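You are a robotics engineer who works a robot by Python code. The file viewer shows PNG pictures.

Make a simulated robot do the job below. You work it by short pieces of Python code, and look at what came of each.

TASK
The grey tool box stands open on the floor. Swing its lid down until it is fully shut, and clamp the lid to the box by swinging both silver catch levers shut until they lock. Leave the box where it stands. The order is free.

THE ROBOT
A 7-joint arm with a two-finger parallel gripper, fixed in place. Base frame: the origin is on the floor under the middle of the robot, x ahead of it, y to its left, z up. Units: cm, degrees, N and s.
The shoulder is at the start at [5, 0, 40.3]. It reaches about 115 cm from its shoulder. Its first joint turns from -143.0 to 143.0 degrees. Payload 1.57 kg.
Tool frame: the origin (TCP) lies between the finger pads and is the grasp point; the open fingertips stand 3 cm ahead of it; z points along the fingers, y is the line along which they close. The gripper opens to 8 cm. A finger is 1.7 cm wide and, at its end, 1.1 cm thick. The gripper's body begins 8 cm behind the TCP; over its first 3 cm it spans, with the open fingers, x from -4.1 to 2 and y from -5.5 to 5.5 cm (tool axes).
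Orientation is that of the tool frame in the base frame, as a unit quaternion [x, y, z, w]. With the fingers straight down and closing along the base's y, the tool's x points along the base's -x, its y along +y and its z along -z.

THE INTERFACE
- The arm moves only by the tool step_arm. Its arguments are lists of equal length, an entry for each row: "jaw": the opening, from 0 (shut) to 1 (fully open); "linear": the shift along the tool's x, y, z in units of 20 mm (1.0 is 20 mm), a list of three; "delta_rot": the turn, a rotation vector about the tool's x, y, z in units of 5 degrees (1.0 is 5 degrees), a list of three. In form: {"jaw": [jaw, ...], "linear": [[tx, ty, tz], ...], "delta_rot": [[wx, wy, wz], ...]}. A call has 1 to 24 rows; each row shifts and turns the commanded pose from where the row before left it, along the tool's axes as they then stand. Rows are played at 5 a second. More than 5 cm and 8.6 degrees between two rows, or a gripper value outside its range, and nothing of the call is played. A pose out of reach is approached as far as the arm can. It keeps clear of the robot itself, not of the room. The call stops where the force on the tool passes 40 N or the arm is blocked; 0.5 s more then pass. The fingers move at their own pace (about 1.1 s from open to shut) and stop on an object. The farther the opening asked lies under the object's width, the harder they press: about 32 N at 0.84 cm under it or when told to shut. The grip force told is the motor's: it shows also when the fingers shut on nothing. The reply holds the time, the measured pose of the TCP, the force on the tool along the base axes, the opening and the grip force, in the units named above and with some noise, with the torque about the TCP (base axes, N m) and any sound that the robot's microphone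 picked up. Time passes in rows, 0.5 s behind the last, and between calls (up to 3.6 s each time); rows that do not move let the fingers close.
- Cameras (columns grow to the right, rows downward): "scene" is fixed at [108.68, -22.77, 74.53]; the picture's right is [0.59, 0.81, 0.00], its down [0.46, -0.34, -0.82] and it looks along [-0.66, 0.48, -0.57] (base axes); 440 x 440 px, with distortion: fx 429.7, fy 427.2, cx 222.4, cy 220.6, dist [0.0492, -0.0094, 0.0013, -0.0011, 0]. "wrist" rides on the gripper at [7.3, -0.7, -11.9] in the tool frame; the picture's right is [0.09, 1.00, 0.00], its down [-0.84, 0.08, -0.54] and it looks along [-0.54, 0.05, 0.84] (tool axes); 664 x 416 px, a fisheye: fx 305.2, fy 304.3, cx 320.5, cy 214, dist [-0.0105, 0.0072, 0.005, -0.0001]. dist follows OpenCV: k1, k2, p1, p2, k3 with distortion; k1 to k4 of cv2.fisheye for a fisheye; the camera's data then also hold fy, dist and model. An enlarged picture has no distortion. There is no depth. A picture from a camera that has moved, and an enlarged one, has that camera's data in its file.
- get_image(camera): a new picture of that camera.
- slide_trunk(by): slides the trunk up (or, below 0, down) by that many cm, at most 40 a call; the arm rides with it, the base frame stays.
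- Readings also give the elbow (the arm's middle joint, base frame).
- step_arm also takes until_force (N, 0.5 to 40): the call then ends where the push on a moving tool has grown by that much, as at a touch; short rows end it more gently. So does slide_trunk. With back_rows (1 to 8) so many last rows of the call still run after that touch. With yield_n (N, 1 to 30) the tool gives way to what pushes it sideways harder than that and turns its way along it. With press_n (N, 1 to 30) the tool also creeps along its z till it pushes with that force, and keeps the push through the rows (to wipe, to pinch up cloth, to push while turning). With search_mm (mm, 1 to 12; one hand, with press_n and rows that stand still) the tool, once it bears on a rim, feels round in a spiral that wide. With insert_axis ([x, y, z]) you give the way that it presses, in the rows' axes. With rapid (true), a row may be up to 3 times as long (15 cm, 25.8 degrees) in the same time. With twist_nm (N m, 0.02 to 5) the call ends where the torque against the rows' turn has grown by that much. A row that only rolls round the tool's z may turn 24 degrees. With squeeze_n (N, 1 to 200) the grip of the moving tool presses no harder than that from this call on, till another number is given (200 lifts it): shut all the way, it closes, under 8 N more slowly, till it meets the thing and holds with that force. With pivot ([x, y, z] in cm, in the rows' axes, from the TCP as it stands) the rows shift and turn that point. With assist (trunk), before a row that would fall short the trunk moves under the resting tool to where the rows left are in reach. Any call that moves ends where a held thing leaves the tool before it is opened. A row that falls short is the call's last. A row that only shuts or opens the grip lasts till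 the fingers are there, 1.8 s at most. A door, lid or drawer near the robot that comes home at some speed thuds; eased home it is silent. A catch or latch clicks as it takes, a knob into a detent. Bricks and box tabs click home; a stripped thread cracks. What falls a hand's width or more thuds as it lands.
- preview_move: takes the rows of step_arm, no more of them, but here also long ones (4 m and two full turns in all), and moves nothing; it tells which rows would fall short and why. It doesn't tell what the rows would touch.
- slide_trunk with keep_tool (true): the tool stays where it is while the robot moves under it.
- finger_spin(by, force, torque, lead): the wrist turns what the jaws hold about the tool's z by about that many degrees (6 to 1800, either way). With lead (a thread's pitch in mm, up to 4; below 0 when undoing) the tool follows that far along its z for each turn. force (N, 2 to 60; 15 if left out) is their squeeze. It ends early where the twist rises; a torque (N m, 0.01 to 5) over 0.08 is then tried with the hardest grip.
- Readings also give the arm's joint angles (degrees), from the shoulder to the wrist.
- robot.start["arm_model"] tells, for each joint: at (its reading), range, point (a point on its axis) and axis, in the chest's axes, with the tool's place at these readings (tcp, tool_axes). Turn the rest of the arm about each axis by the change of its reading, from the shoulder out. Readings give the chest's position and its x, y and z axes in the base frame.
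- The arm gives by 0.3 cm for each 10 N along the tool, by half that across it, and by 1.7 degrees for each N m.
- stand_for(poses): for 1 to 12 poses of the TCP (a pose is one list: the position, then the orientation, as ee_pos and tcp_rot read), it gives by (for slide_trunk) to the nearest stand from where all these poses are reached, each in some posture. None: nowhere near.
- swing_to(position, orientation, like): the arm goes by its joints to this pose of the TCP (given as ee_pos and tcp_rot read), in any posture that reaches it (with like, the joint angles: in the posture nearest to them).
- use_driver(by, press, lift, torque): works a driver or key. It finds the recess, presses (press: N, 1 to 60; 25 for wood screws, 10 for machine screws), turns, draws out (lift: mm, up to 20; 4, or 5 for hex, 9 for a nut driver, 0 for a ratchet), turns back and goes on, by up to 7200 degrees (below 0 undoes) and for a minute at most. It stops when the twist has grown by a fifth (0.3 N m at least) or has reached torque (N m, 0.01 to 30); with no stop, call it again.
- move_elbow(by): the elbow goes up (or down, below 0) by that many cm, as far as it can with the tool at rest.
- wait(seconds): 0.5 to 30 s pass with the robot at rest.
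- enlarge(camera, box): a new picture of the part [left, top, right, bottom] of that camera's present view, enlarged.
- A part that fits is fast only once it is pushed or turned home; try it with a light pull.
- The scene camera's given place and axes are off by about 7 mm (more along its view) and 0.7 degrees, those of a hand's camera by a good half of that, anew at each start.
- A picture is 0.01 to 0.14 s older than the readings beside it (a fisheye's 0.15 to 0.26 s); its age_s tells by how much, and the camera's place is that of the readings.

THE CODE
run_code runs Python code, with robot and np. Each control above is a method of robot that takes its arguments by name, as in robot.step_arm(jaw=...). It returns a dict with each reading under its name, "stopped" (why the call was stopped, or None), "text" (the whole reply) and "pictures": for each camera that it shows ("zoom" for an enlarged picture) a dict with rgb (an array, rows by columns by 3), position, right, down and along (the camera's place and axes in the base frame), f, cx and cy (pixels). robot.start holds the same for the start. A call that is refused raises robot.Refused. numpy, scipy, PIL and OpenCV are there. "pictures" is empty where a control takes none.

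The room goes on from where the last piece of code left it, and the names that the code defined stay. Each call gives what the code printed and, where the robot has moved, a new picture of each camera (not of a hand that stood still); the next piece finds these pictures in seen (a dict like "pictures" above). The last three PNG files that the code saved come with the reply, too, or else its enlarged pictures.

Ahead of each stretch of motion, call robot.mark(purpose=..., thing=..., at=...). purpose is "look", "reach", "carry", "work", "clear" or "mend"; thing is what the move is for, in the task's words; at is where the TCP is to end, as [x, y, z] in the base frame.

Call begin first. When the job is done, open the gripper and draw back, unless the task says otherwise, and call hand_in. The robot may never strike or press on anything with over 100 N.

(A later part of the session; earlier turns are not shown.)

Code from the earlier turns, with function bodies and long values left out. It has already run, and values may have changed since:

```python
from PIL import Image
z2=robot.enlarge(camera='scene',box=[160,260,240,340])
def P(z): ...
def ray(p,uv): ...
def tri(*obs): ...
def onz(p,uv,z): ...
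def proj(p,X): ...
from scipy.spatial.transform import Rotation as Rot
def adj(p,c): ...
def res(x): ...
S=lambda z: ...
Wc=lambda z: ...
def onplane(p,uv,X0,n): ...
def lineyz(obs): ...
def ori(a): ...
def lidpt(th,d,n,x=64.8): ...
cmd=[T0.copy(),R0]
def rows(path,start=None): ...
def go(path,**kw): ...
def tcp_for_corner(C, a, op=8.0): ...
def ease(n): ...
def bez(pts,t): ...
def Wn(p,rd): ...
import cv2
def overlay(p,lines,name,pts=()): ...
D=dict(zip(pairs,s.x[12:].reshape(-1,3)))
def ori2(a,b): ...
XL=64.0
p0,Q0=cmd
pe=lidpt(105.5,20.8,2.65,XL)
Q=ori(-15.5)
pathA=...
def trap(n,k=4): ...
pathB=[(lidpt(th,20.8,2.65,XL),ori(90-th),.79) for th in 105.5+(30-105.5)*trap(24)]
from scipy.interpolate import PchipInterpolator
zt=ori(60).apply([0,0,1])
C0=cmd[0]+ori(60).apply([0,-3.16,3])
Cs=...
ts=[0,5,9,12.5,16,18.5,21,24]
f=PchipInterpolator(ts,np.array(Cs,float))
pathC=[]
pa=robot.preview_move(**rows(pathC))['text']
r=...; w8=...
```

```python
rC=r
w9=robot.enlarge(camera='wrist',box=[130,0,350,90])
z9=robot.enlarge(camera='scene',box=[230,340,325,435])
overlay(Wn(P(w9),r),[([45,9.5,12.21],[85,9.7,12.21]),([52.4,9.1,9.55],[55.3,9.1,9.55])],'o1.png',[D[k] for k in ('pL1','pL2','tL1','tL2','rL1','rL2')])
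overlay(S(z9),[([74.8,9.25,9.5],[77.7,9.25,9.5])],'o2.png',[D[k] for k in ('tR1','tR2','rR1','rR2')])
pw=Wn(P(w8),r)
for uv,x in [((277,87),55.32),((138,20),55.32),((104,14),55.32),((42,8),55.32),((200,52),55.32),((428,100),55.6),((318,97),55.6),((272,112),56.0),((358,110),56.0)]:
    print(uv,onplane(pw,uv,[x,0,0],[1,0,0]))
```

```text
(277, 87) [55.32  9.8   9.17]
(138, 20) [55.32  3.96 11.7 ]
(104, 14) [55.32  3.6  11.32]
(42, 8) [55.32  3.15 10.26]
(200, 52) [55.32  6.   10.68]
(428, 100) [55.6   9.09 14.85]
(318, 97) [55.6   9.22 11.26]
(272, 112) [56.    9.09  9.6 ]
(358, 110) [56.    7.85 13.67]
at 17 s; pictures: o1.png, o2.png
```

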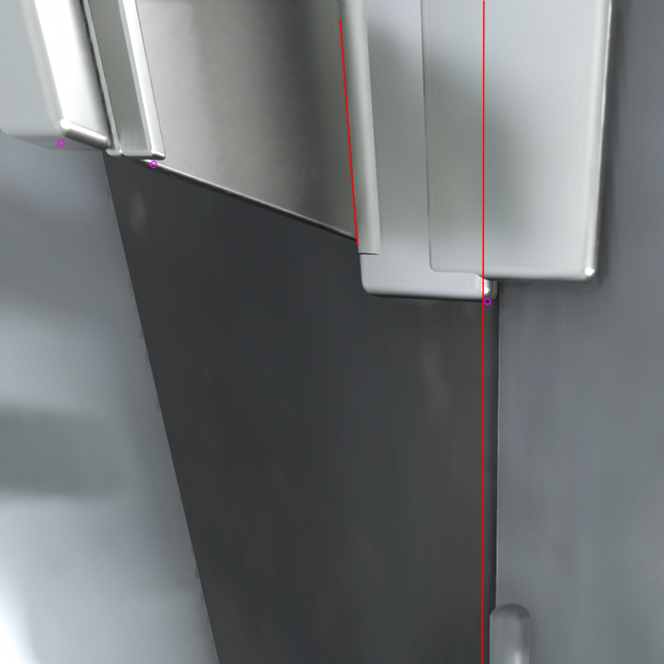

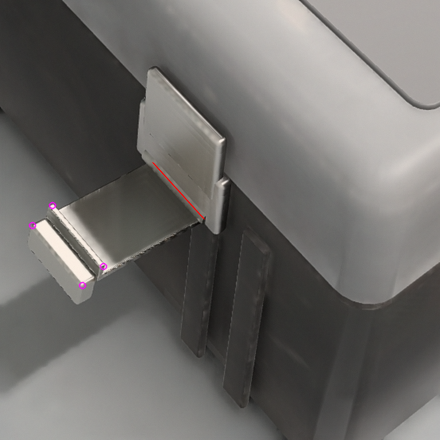

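```python
Q60=ori(60);zt=Q60.apply([0,0,1]);yt=Q60.apply([0,1,0])
def tcpK(K): return np.array(K,float)-3*zt-1.1*yt
def Bpt(x,py,ang):
    t=np.radians(ang);return np.array([x,py-5.75*np.cos(t),9.7+5.75*np.sin(t)])
def under(x,py): return tcpK(Bpt(x,py,-2.2)+1.5*zt-1.0*yt)
cmd[0]=cmd[0]+0.6*(np.array(r['ee_pos'])-cmd[0])
p0=cmd[0].copy();pe=under(76.26,9.23)
pathD=[]
for t in trap(16,3):
    q=bez([p0,[64.3,0.0,17.5],[66,-0.5,8],[70,.3,8.0],pe],t)
    pathD.append((q,Q60,0 if q[1]<3.6 else 1))
for q,_,j in pathD: print(q.round(1),j)
def stroke(x,py,yend):
    Ks=[Bpt(x,py,-2.2)+1.5*zt-1.0*yt,Bpt(x,py,10)+1.4*zt,Bpt(x,py,30)+.95*zt,Bpt(x,py,50)+.25*zt,Bpt(x,py,66)+.45*yt,np.array([x,yend,15.38])+.6*yt]
    f=PchipInterpolator([0,4.5,8,11.5,15,24],np.array(Ks))
    return [(tcpK(f(i)),Q60,0) for i in range(1,25)]
pathE=stroke(76.26,9.23,8.5)
pa=robot.preview_move(**rows(pathD+pathE[2::3]))['text'];print(pa)
if pa.startswith('every'):
    robot.mark(purpose='reach',thing='far silver catch lever',at=pe.round(1).tolist())
    r=go(pathD)
    z8=robot.enlarge(camera='scene',box=[200,330,310,440])
    w8=robot.enlarge(camera='wrist',box=[220,60,440,280])
```

```text
[64.1  7.1 16.2] 1
[64.2  5.8 16.2] 1
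[64.4  4.2 15.8] 1
[64.7  2.9 15. ] 0
[65.1  2.  14.1] 0
[65.7  1.2 13. ] 0
[66.3  0.8 11.9] 0
[67.1  0.5 10.9] 0
[68.   0.3 10. ] 0
[69.   0.3  9.3] 0
[70.2  0.3  8.8] 0
[71.5  0.5  8.5] 0
[73.   0.7  8.3] 0
[74.5  0.9  8.3] 0
[75.7  1.1  8.4] 0
[76.3  1.1  8.4] 0
would fall short: row 16 (row 16: joint 2 at its end (1 is at the shoulder); short by 0.6 cm and 0.0 degrees; another posture of the arm reaches the last pose; with assist the robot looks for a place from which the rows are in reach)
at 17 s; pictures: scene, wrist
```

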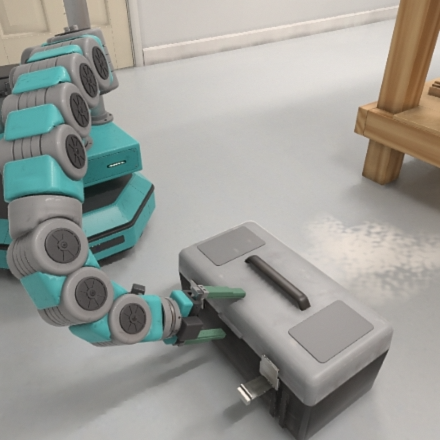

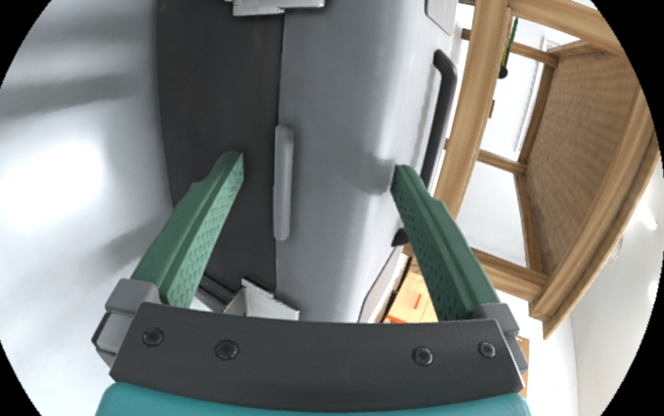

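```python
def tcpK(K,Q): return np.array(K,float)-Q.apply([0,1.1,3])
def under(x,py,Q): return tcpK(Bpt(x,py,-2.2)+1.5*zt-1.0*yt,Q)
def stroke(x,py,yend,Q):
    Ks=[Bpt(x,py,-2.2)+1.5*zt-1.0*yt,Bpt(x,py,10)+1.4*zt,Bpt(x,py,30)+.95*zt,Bpt(x,py,50)+.25*zt,Bpt(x,py,66)+.45*yt,np.array([x,yend,15.38])+.6*yt]
    f=PchipInterpolator([0,4.5,8,11.5,15,24],np.array(Ks))
    return [(tcpK(f(i),Q),Q,0) for i in range(1,25)]
QR=ori2(60,10)
pe=under(76.26,9.23,QR)
pathD=[]
for t in trap(18,3):
    q=bez([p0,[64.3,0.0,17.5],[66,-0.5,8],[70,.3,8.0],pe],t)
    pathD.append((q,ori2(60,10*t),0 if q[1]<3.7 else 1))
pathE=stroke(76.26,9.23,8.35,QR)
pa=robot.preview_move(**rows(pathD+pathE[3::4]))['text'];print(pa)
if pa.startswith('every'):
    robot.mark(purpose='reach',thing='far silver catch lever',at=pe.round(1).tolist())
    r=go(pathD)
    z8=robot.enlarge(camera='scene',box=[200,330,310,440])
    w8=robot.enlarge(camera='wrist',box=[220,60,440,280])
```

```text
every row is in reach
t: 21.9
ee_pos: [75.79, 1.26, 8.14]
tcp_rot: [0.041, 0.862, 0.5, 0.072]
force: [0.6, 0.0, -0.6]
ft_torque: [-0.01, 0.02, 0.02]
opening: 0.01
finger_force: 22.1
joint angles: [-0.9, 33.5, 14.8, 5.4, 61.0, 30.2, -41.9]
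elbow: [53.31, -14.93, 35.86]
joints allow a turn about the tool's z of: [210.0, -130.0]
trunk travel left (down, up): [-1.3, 19.7]
chest position: [0.04, -0.05, 38.01]
chest axes: [[1.0, -0.0001, -0.0033], [0.0001, 1.0, -0.0001], [0.0033, 0.0001, 1.0]]
stopped None aim [75.74  1.17  8.39] rot err [0.22 0.18 0.47]
at 22 s; pictures: scene, wrist, 050_zoom.png, 051_zoom.png
```

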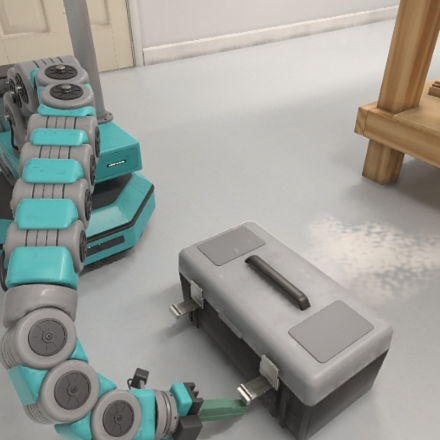

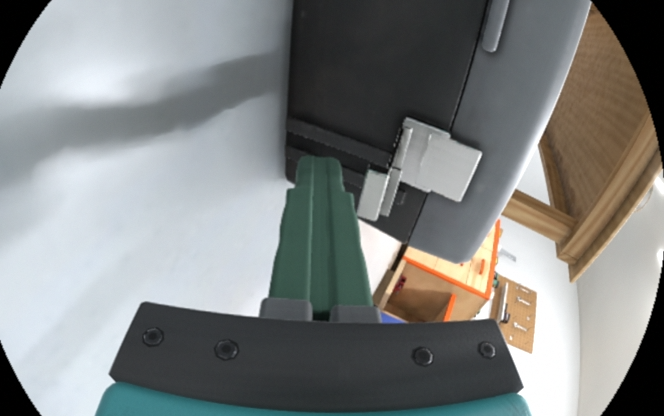

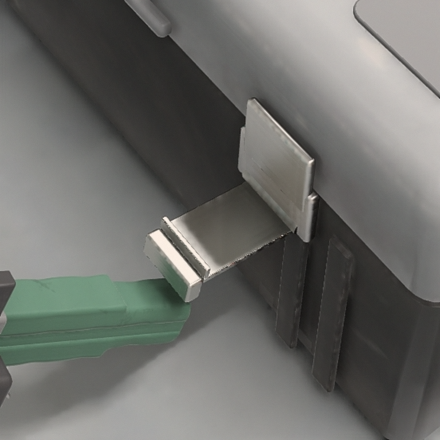

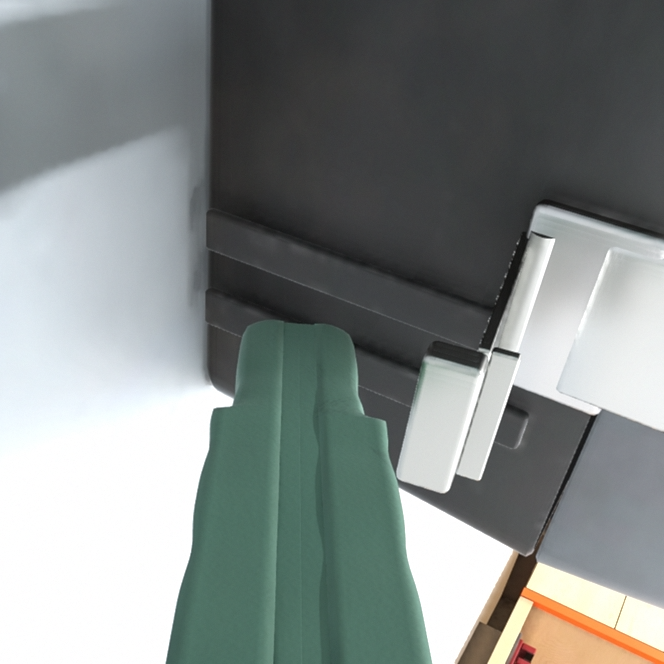

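```python
cmd[0]=cmd[0]+0.8*(np.array(r['ee_pos'])-cmd[0])
robot.mark(purpose='work',thing='far silver catch lever',at=pathE[-1][0].round(1).tolist())
r=go(pathE,until_force=15)
z8=robot.enlarge(camera='scene',box=[210,320,320,430])
w8=robot.enlarge(camera='wrist',box=[190,70,410,290])
```

```text
t: 27.5
ee_pos: [75.8, 5.45, 16.7]
tcp_rot: [0.042, 0.863, 0.499, 0.073]
force: [-0.9, -2.8, -0.1]
ft_torque: [0.0, 0.05, 0.07]
opening: 0.01
finger_force: 22.3
joint angles: [-2.9, 28.0, 14.9, 10.0, 54.8, 27.9, -42.3]
elbow: [53.36, -12.97, 45.18]
joints allow a turn about the tool's z of: [210.0, -140.0]
trunk travel left (down, up): [-1.3, 19.7]
chest position: [0.04, -0.04, 38.01]
chest axes: [[1.0, 0.0, -0.0031], [0.0, 1.0, -0.0002], [0.0031, 0.0002, 1.0]]
stopped None aim [75.74  5.54 16.42] rot err [0.07 0.15 0.31]
at 27 s; pictures: scene, wrist, 054_zoom.png, 055_zoom.png
```

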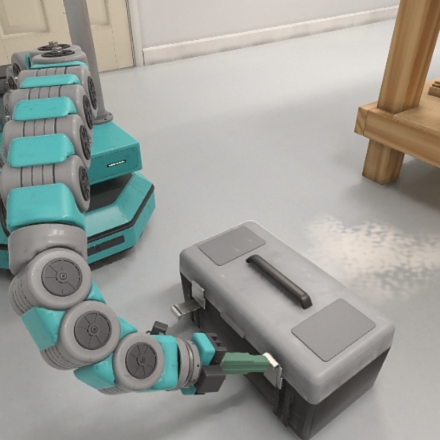

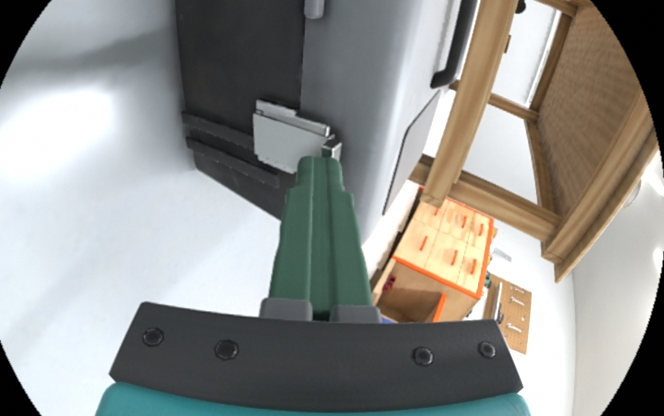

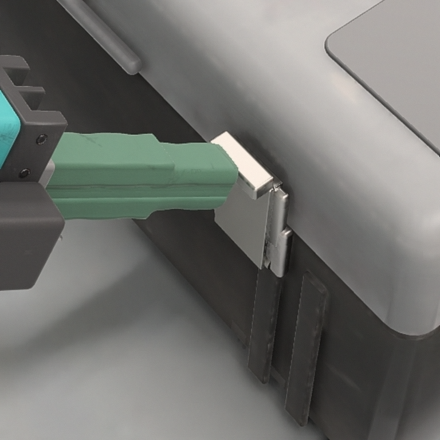

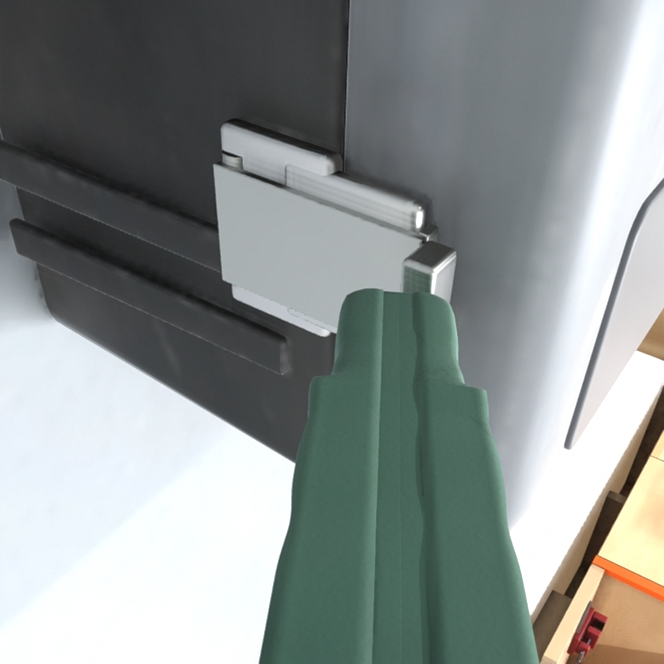

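```python
rE=r
za=robot.enlarge(camera='scene',box=[230,340,325,435])
zb=robot.enlarge(camera='scene',box=[240,335,310,405])
wa=robot.enlarge(camera='wrist',box=[245,85,355,195])
A=rC['pictures']['scene']['rgb'] if rC['pictures'] else None
print(A is None)
a=P(z9)['rgb'];b=P(za)['rgb']
Image.fromarray(np.hstack([a,b])).resize((1320,660),Image.LANCZOS).save('o1.png')
Image.fromarray(P(zb)['rgb']).resize((880,880),Image.LANCZOS).save('o2.png')
Image.fromarray(P(wa)['rgb']).save('o3.png')
def shift(a,b,box,m=25):
    l,t,rr,bb=box;g=lambda i:cv2.cvtColor(i,cv2.COLOR_RGB2GRAY)
    res=cv2.matchTemplate(g(b)[max(t-m,0):bb+m,max(l-m,0):rr+m],g(a)[t:bb,l:rr],cv2.TM_CCOEFF_NORMED)
    _,mx,_,loc=cv2.minMaxLoc(res);return loc[0]+max(l-m,0)-l,loc[1]+max(t-m,0)-t,round(mx,2)
print(shift(a,b,(310,260,410,330)),shift(a,b,(215,360,265,415)))
print(onz(S(z9),(365,306),12.3),onz(S(za),np.array((365,306))+shift(a,b,(310,260,410,330))[:2],12.3))
```

```text
True
(17, -8, 1.0) (15, -6, 0.98)
[84.66 10.11 12.3 ] [84.78 10.78 12.3 ]
at 27 s; pictures: o1.png, o2.png, o3.png
```

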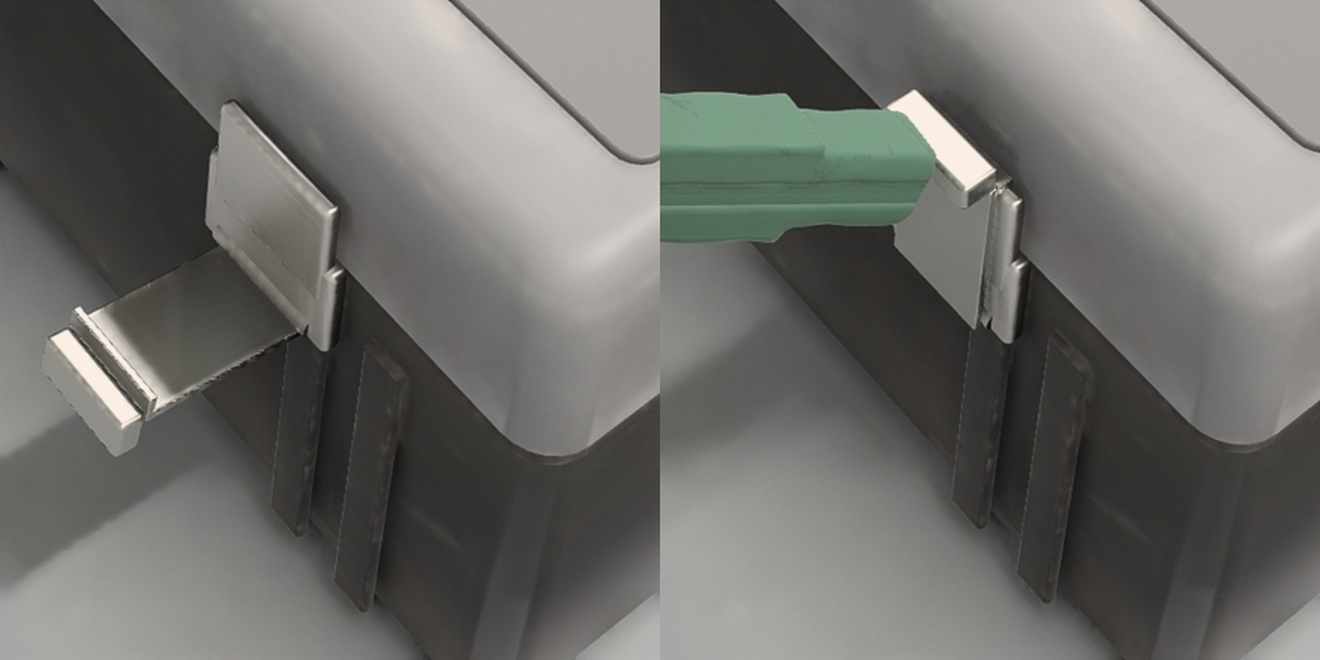

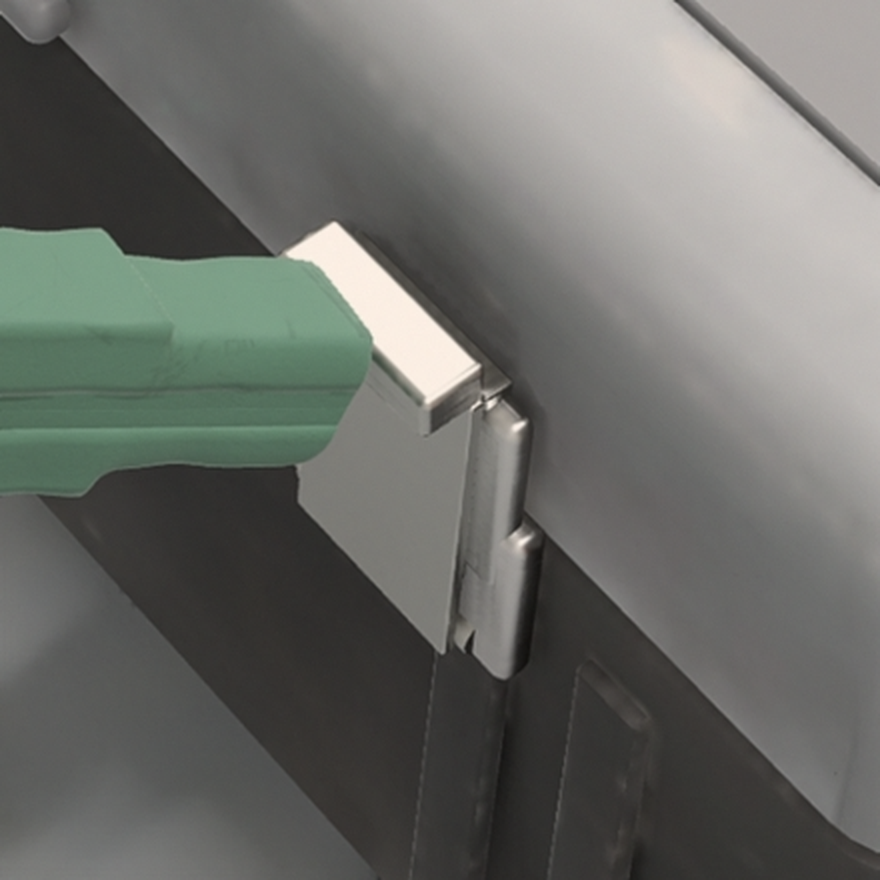

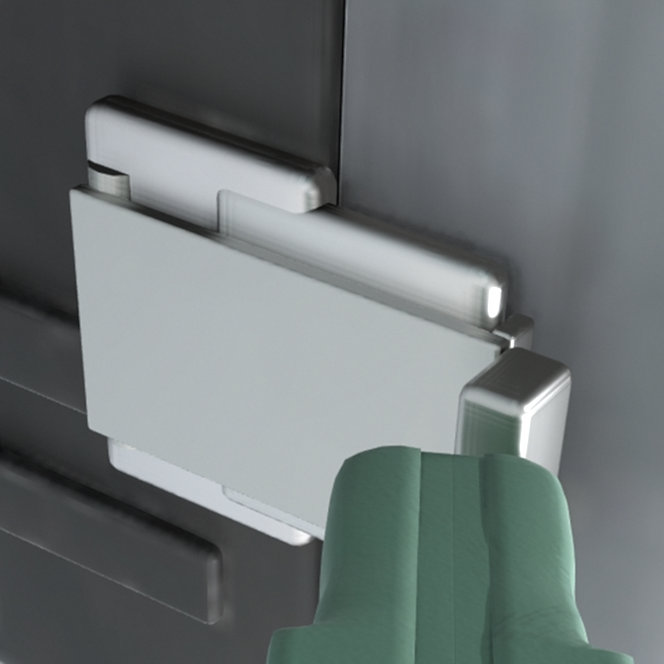

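```python
def ang(p,u1,u2,x,yaw=1.3):
    n=[np.cos(np.radians(yaw)),np.sin(np.radians(yaw)),0]
    a=onplane(p,u1,[x,9.5,0],n);b=onplane(p,u2,[x,9.5,0],n);return a,b,round(float(np.degrees(np.arctan2(-(b[1]-a[1]),b[2]-a[2]))),1)
print('scene lever',ang(S(zb),(223,327),(236,204),77.8))
print('scene keeper',ang(S(zb),(261,258),(264.5,212),78.15))
print('scene plate',ang(S(zb),(264,333),(271,268),78.5))
pw=Wn(P(wa),r)
print('wrist lever',ang(pw,(71,190),(500,347),74.85))
print('wrist lever2',ang(pw,(88,428),(322,540),77.8))
print('wrist keeper',ang(pw,(338,205),(490,256),74.2))
print('wrist plate',ang(pw,(112,95),(325,166),74.0))
print(tri((pw,(88,428)),(S(zb),(223,327))))
zc=robot.enlarge(camera='scene',box=[262,355,297,395])
wb=robot.enlarge(camera='wrist',box=[305,112,350,157])
zd=robot.enlarge(camera='scene',box=[160,260,240,340])
```

```text
scene lever (array([77.8 ,  9.54,  9.29]), array([77.8 ,  9.49, 14.67]), 0.5)
scene keeper (array([78.13, 10.32, 12.08]), array([78.13, 10.24, 14.12]), 2.2)
scene plate (array([78.48, 10.43,  9.08]), array([78.48, 10.37, 12.02]), 1.2)
wrist lever (array([74.85,  9.28,  9.83]), array([74.85,  9.34, 15.16]), -0.6)
wrist lever2 (array([77.8 ,  9.29,  9.85]), array([77.81,  9.12, 13.35]), 2.8)
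wrist keeper (array([74.2 ,  9.7 , 12.98]), array([74.19,  9.75, 14.73]), -1.6)
wrist plate (array([73.99,  9.93,  9.92]), array([73.99,  9.99, 12.62]), -1.3)
(array([77.95,  9.4 ,  9.68]), [0.05, 0.05])
at 27 s; pictures: 060_zoom.png, 061_zoom.png, 062_zoom.png
```

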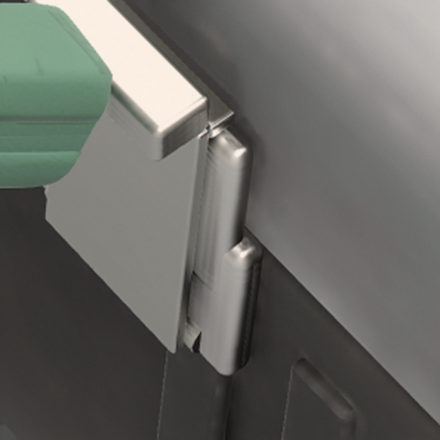

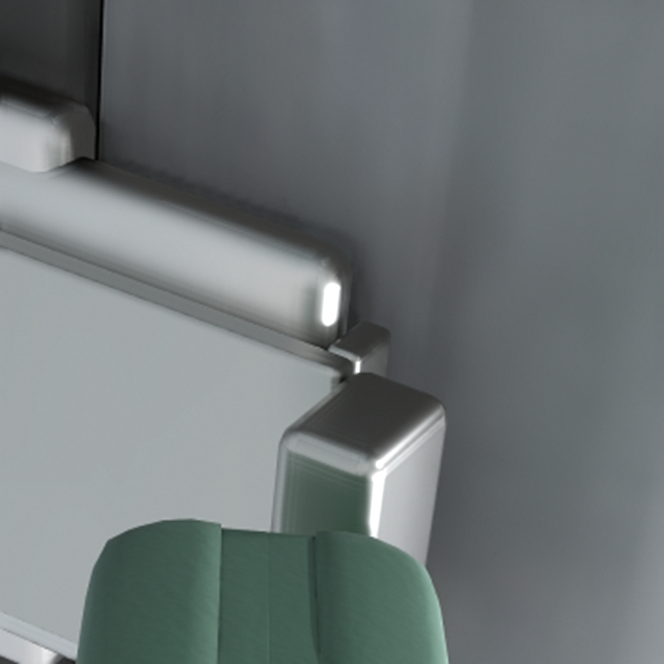

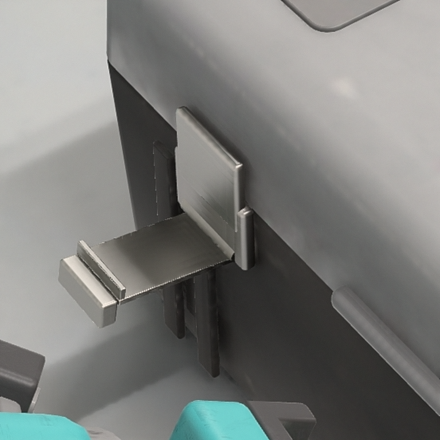

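```python
sh=shift(P(z2)['rgb'],P(zd)['rgb'],(45,230,125,330));print(sh)
dL=onz(S(zd),np.array((93,306))+sh[:2],10.56)-onz(S(z2),(93,306),10.56);print(dL)
xL=53.88+dL[0];pyL=9.10+dL[1]
cmd[0]=cmd[0]+0.6*(np.array(r['ee_pos'])-cmd[0])
p0=cmd[0].copy();pe=under(xL,pyL,QR)
pathF=[(bez([p0,[75.5,-0.5,17.5],[66,-0.5,9],[60,.3,7.8],pe],t),QR,0) for t in trap(18,3)]
for q,_,j in pathF[-7:]: print(q.round(1))
pathG=stroke(xL,pyL,pyL-1.3,QR)
pa=robot.preview_move(**rows(pathF+pathG[3::4]))['text'];print(pa)
if pa.startswith('every'):
    robot.mark(purpose='reach',thing='near silver catch lever',at=pe.round(1).tolist())
    r=go(pathF)
    ze=robot.enlarge(camera='scene',box=[240,335,310,405])
    w8=robot.enlarge(camera='wrist',box=[220,60,480,320])
```

```text
(9, 2, 0.42)
[0.27 0.21 0.  ]
[61.7  0.3  9.2]
[60.   0.4  8.7]
[58.4  0.6  8.4]
[56.8  0.8  8.3]
[55.2  1.   8.3]
[54.2  1.2  8.3]
[53.6  1.3  8.4]
every row is in reach
t: 31.4
ee_pos: [53.56, 1.28, 8.43]
tcp_rot: [0.042, 0.862, 0.499, 0.075]
force: [0.3, -0.1, 0.5]
ft_torque: [-0.03, -0.01, 0.03]
opening: 0.01
finger_force: 22.7
joint angles: [4.4, 24.1, 26.1, 22.3, 34.4, 20.2, -75.0]
elbow: [41.78, -23.14, 43.74]
joints allow a turn about the tool's z of: [250.0, -100.0]
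trunk travel left (down, up): [-1.3, 19.7]
chest position: [-0.0, -0.06, 38.01]
chest axes: [[1.0, 0.0, -0.0022], [0.0, 1.0, 0.0002], [0.0022, -0.0002, 1.0]]
stopped None aim [53.63  1.25  8.39] rot err [ 0.12 -0.05  0.19]
at 31 s; pictures: scene, wrist, 065_zoom.png, 066_zoom.png
```

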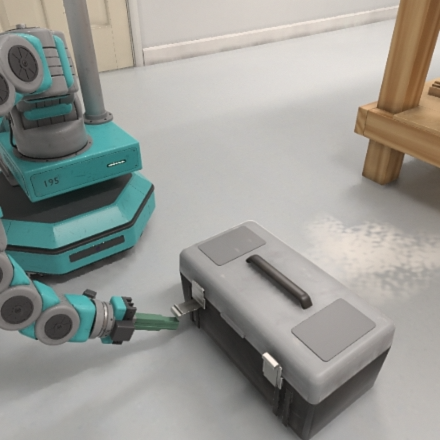

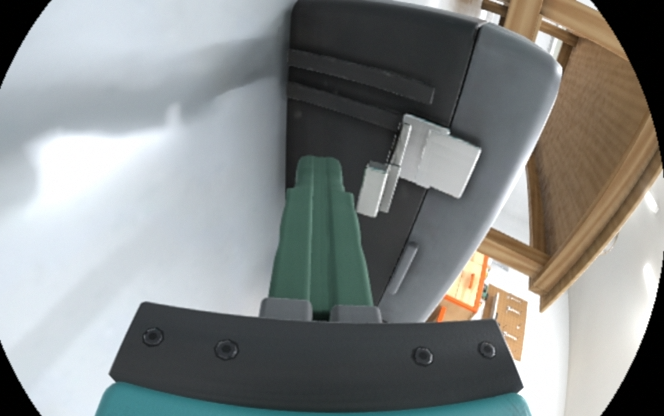

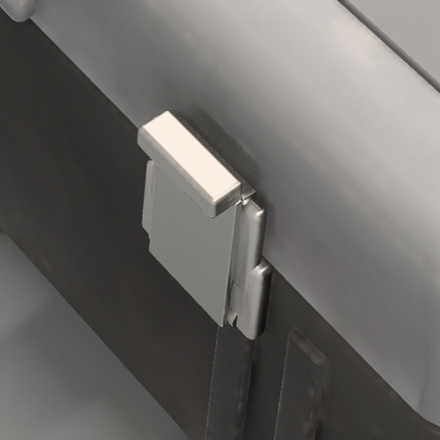

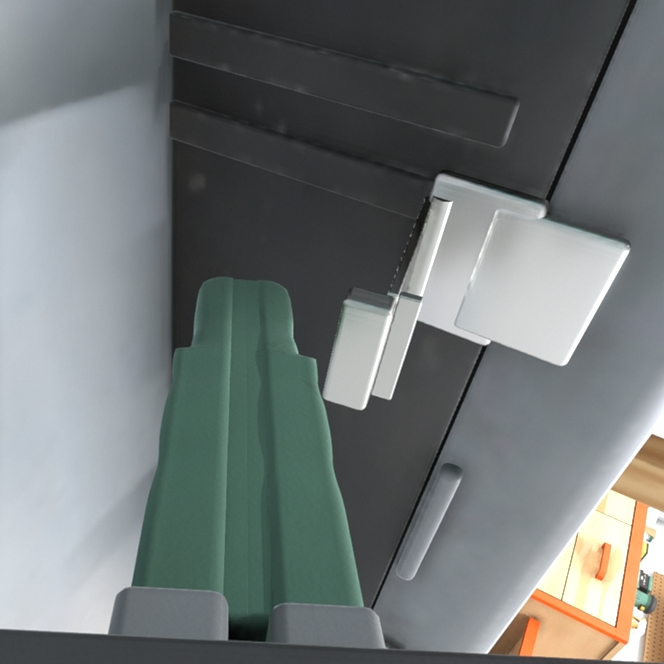

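```python
robot.mark(purpose='work',thing='near silver catch lever',at=pathG[-1][0].round(1).tolist())
r=go(pathG,until_force=12)
zf=robot.enlarge(camera='scene',box=[160,260,240,340])
wc=robot.enlarge(camera='wrist',box=[245,85,355,195])
```

```text
t: 36.7
ee_pos: [53.45, 5.1, 16.44]
tcp_rot: [0.042, 0.862, 0.5, 0.074]
force: [-1.0, -3.0, 0.0]
ft_torque: [0.0, 0.01, 0.07]
opening: 0.01
finger_force: 22.7
joint angles: [9.0, 19.6, 22.9, 26.1, 34.6, 17.2, -69.8]
elbow: [40.64, -22.67, 50.8]
joints allow a turn about the tool's z of: [250.0, -110.0]
trunk travel left (down, up): [-1.3, 19.7]
chest position: [0.07, -0.01, 37.85]
chest axes: [[1.0, -0.0002, -0.002], [0.0002, 1.0, 0.0002], [0.002, -0.0002, 1.0]]
stopped None aim [53.63  5.2  16.42] rot err [0.22 0.04 0.25]
at 37 s; pictures: scene, wrist, 069_zoom.png, 070_zoom.png
```

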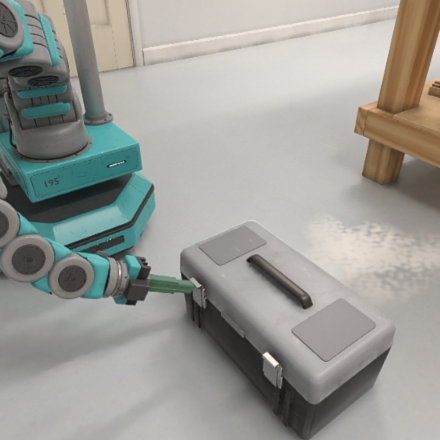

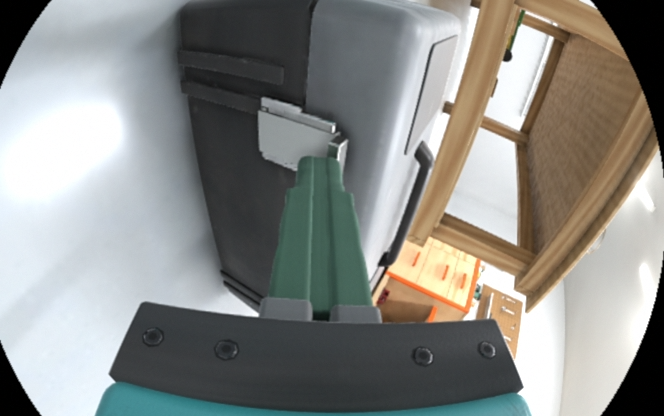

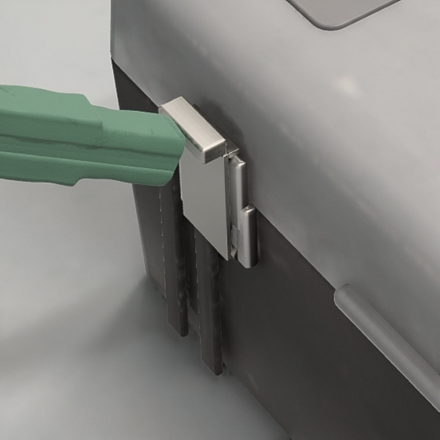

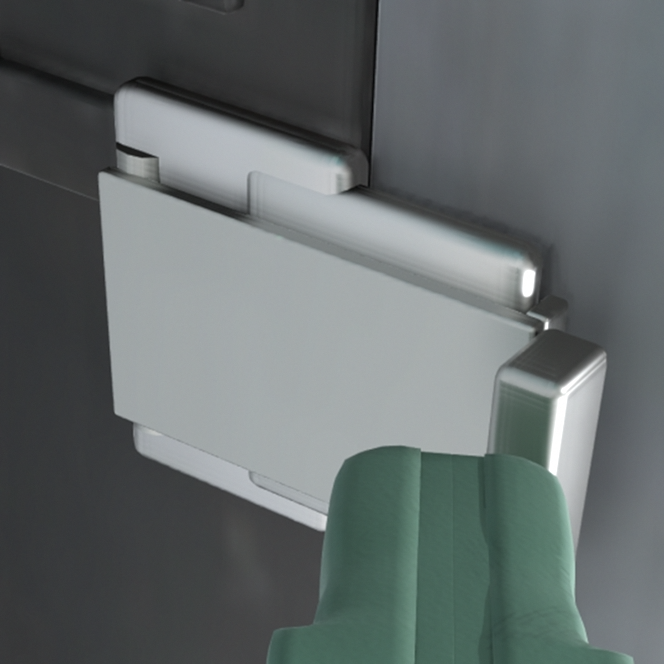

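```python
from scipy.ndimage import map_coordinates,gaussian_filter
def fitedge(p,u1,u2,w=5,sign=0):
    g=gaussian_filter(p['rgb'].astype(float).mean(2),1.0);u1=np.array(u1,float);u2=np.array(u2,float)
    d=(u2-u1)/np.linalg.norm(u2-u1);n=np.array([-d[1],d[0]]);T=np.linspace(0,1,60);o=np.arange(-w,w+.01,.1);off=[]
    for t in T:
        c=u1+(u2-u1)*t;q=c+o[:,None]*n;v=np.gradient(map_coordinates(g,[q[:,1],q[:,0]],order=3));v=np.abs(v) if sign==0 else v*sign;off.append(o[v.argmax()])
    off=np.array(off);k=np.ones(60,bool)
    for _ in range(4):
        c=np.polyfit(T[k],off[k],1);e=off-np.polyval(c,T);k=np.abs(e)<max(.3,2*e[k].std())
    return u1+n*c[1],u2+n*c.sum(),round(e[k].std(),2)
rG=r
pw=Wn(P(wc),rG);pw2=Wn(P(wa),rE)
for nm,p,u1,u2,x,sg in [('near lever wrist',pw,(165,195),(520,328),52.7,1),('near plate wrist',pw,(150,81),(350,150),51.9,1),('near keeper wrist',pw,(260,173),(320,193),52.2,0),
 ('near lever other edge',pw,(140,422),(315,503),55.6,0),
 ('far lever wrist',pw2,(135,212),(480,340),74.9,1),('far plate wrist',pw2,(125,101),(315,166),74.1,1),
 ('near lever scene',S(zf),(227,256),(224,165),55.6,0),('near plate scene',S(zf),(258,262),(257,214),56.4,0),
 ('far lever scene',S(ze),(223,322),(235,212),77.9,0),('far keeper scene',S(ze),(261,256),(265,216),78.3,0)]:
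    a,b,e=fitedge(p,u1,u2,4,sg);print(nm,e,ang(p,a,b,x,1.0))
zg=robot.enlarge(camera='scene',box=[290,320,410,440])
wd=robot.enlarge(camera='wrist',box=[250,0,400,130])
```

```text
near lever wrist 0.24 (array([52.7 ,  9.45, 10.24]), array([52.7 ,  9.46, 14.68]), -0.1)
near plate wrist 0.17 (array([51.89, 10.14,  9.51]), array([51.89, 10.17, 12.12]), -0.7)
near keeper wrist 0.07 (array([52.2 ,  9.67, 11.33]), array([52.2 ,  9.68, 12.09]), -0.8)
near lever other edge 0.12 (array([55.6 ,  9.24,  9.91]), array([55.6 ,  9.26, 12.47]), -0.4)
far lever wrist 0.47 (array([74.9 ,  9.4 , 10.61]), array([74.9,  9.4, 14.9]), -0.0)
far plate wrist 0.28 (array([74.09, 10.04,  9.98]), array([74.09, 10.07, 12.44]), -0.7)
near lever scene 0.07 (array([55.61,  9.  ,  9.97]), array([55.61,  9.  , 14.61]), -0.0)
near plate scene 0.1 (array([56.39,  9.81,  9.83]), array([56.39,  9.82, 12.31]), -0.2)
far lever scene 0.11 (array([77.9 ,  9.39,  9.77]), array([77.9 ,  9.41, 14.52]), -0.2)
far keeper scene 0.0 (array([78.29,  9.98, 12.65]), array([78.29,  9.95, 14.38]), 1.0)
at 37 s; pictures: 072_zoom.png, 073_zoom.png
```

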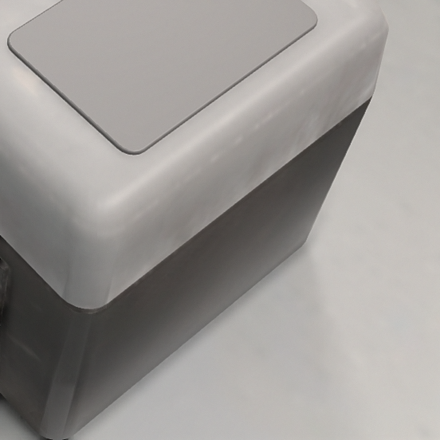

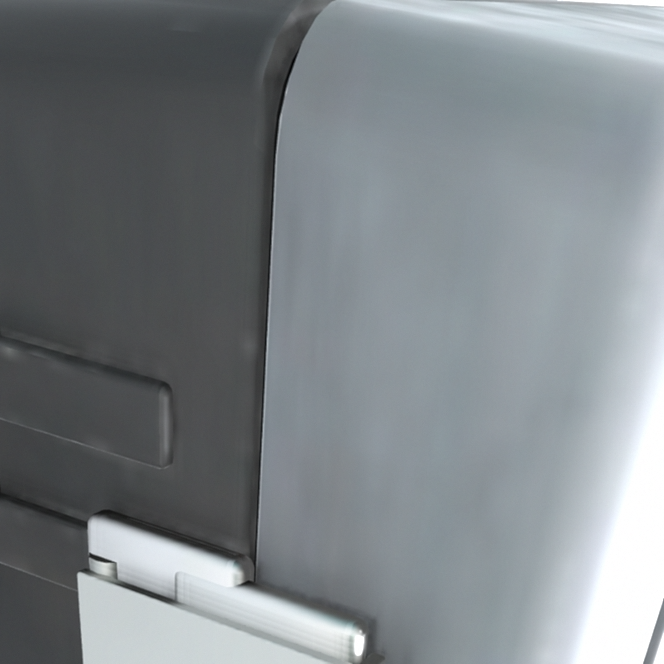

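```python
p0=cmd[0].copy();pe=np.array([53.0,-4.5,25.0])
pathH=[(bez([p0,p0+[-.4,-6,2],pe],t),QR,0 if i<2 else 1) for i,t in enumerate(trap(10,3))]
pa=robot.preview_move(**rows(pathH))['text'];print(pa)
if pa.startswith('every'):
    robot.mark(purpose='clear',thing='grey tool box',at=pe.tolist())
    r=go(pathH)
    zh=robot.enlarge(camera='scene',box=[165,205,400,440])
    zi=robot.enlarge(camera='scene',box=[160,260,240,340])
    zj=robot.enlarge(camera='scene',box=[240,335,310,405])
    for nm,p,u1,u2,x in [('near',S(zi),(227,256),(224,165),55.6),('far',S(zj),(223,322),(235,212),77.9)]:
        a,b,e=fitedge(p,u1,u2,5,0);print(nm,e,ang(p,a,b,x,1.0))
```

```text
every row is in reach
t: 39.2
ee_pos: [52.9, -4.75, 24.79]
tcp_rot: [0.042, 0.864, 0.496, 0.075]
force: [-0.6, -0.6, -0.9]
ft_torque: [-0.05, -0.02, 0.0]
opening: 7.99
finger_force: 0.1
joint angles: [22.0, 16.7, 17.9, 25.0, 28.7, 21.7, -59.8]
elbow: [35.98, -27.64, 58.4]
joints allow a turn about the tool's z of: [240.0, -120.0]
trunk travel left (down, up): [-1.3, 19.7]
chest position: [0.06, -0.02, 37.85]
chest axes: [[1.0, 0.0, -0.0019], [0.0, 1.0, 0.0006], [0.0019, -0.0006, 1.0]]
stopped None aim [53.  -4.5 25. ] rot err [-0.29 -0.02  0.17]
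near 0.08 (array([55.61,  9.  ,  9.97]), array([55.61,  9.  , 14.61]), -0.0)
far 0.14 (array([77.9 ,  9.43,  9.73]), array([77.9 ,  9.44, 14.48]), -0.1)
at 39 s; pictures: scene, wrist, 076_zoom.png, 077_zoom.png, 078_zoom.png
```

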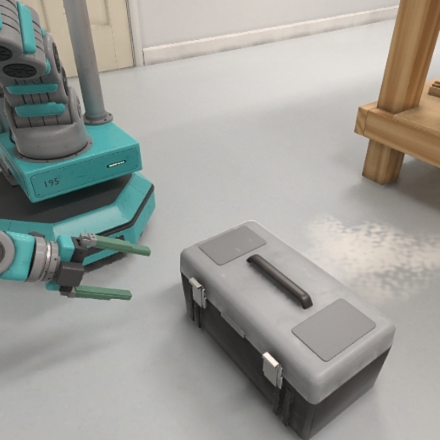

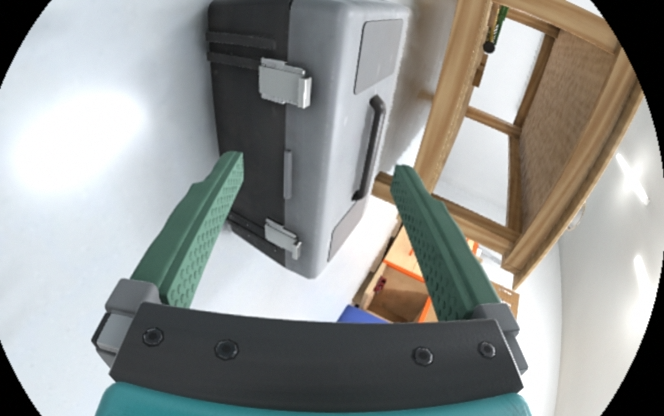

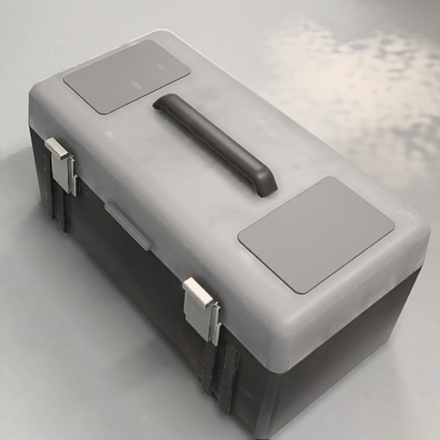

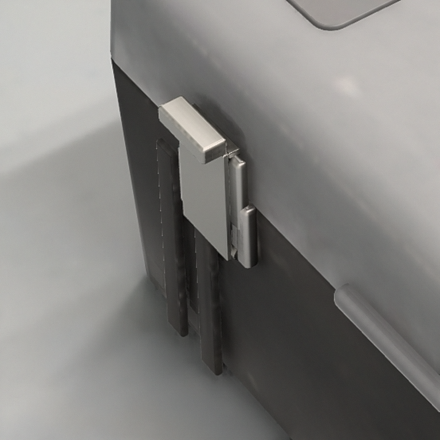

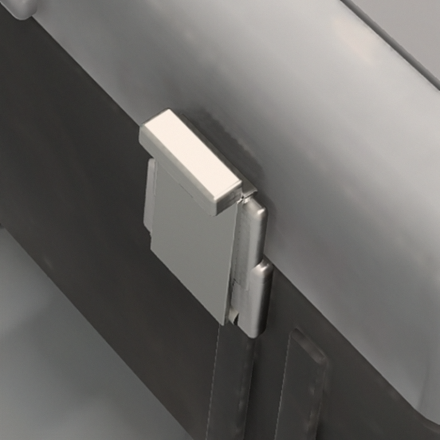

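Request:
hand_in()

```text
Handed in.
```

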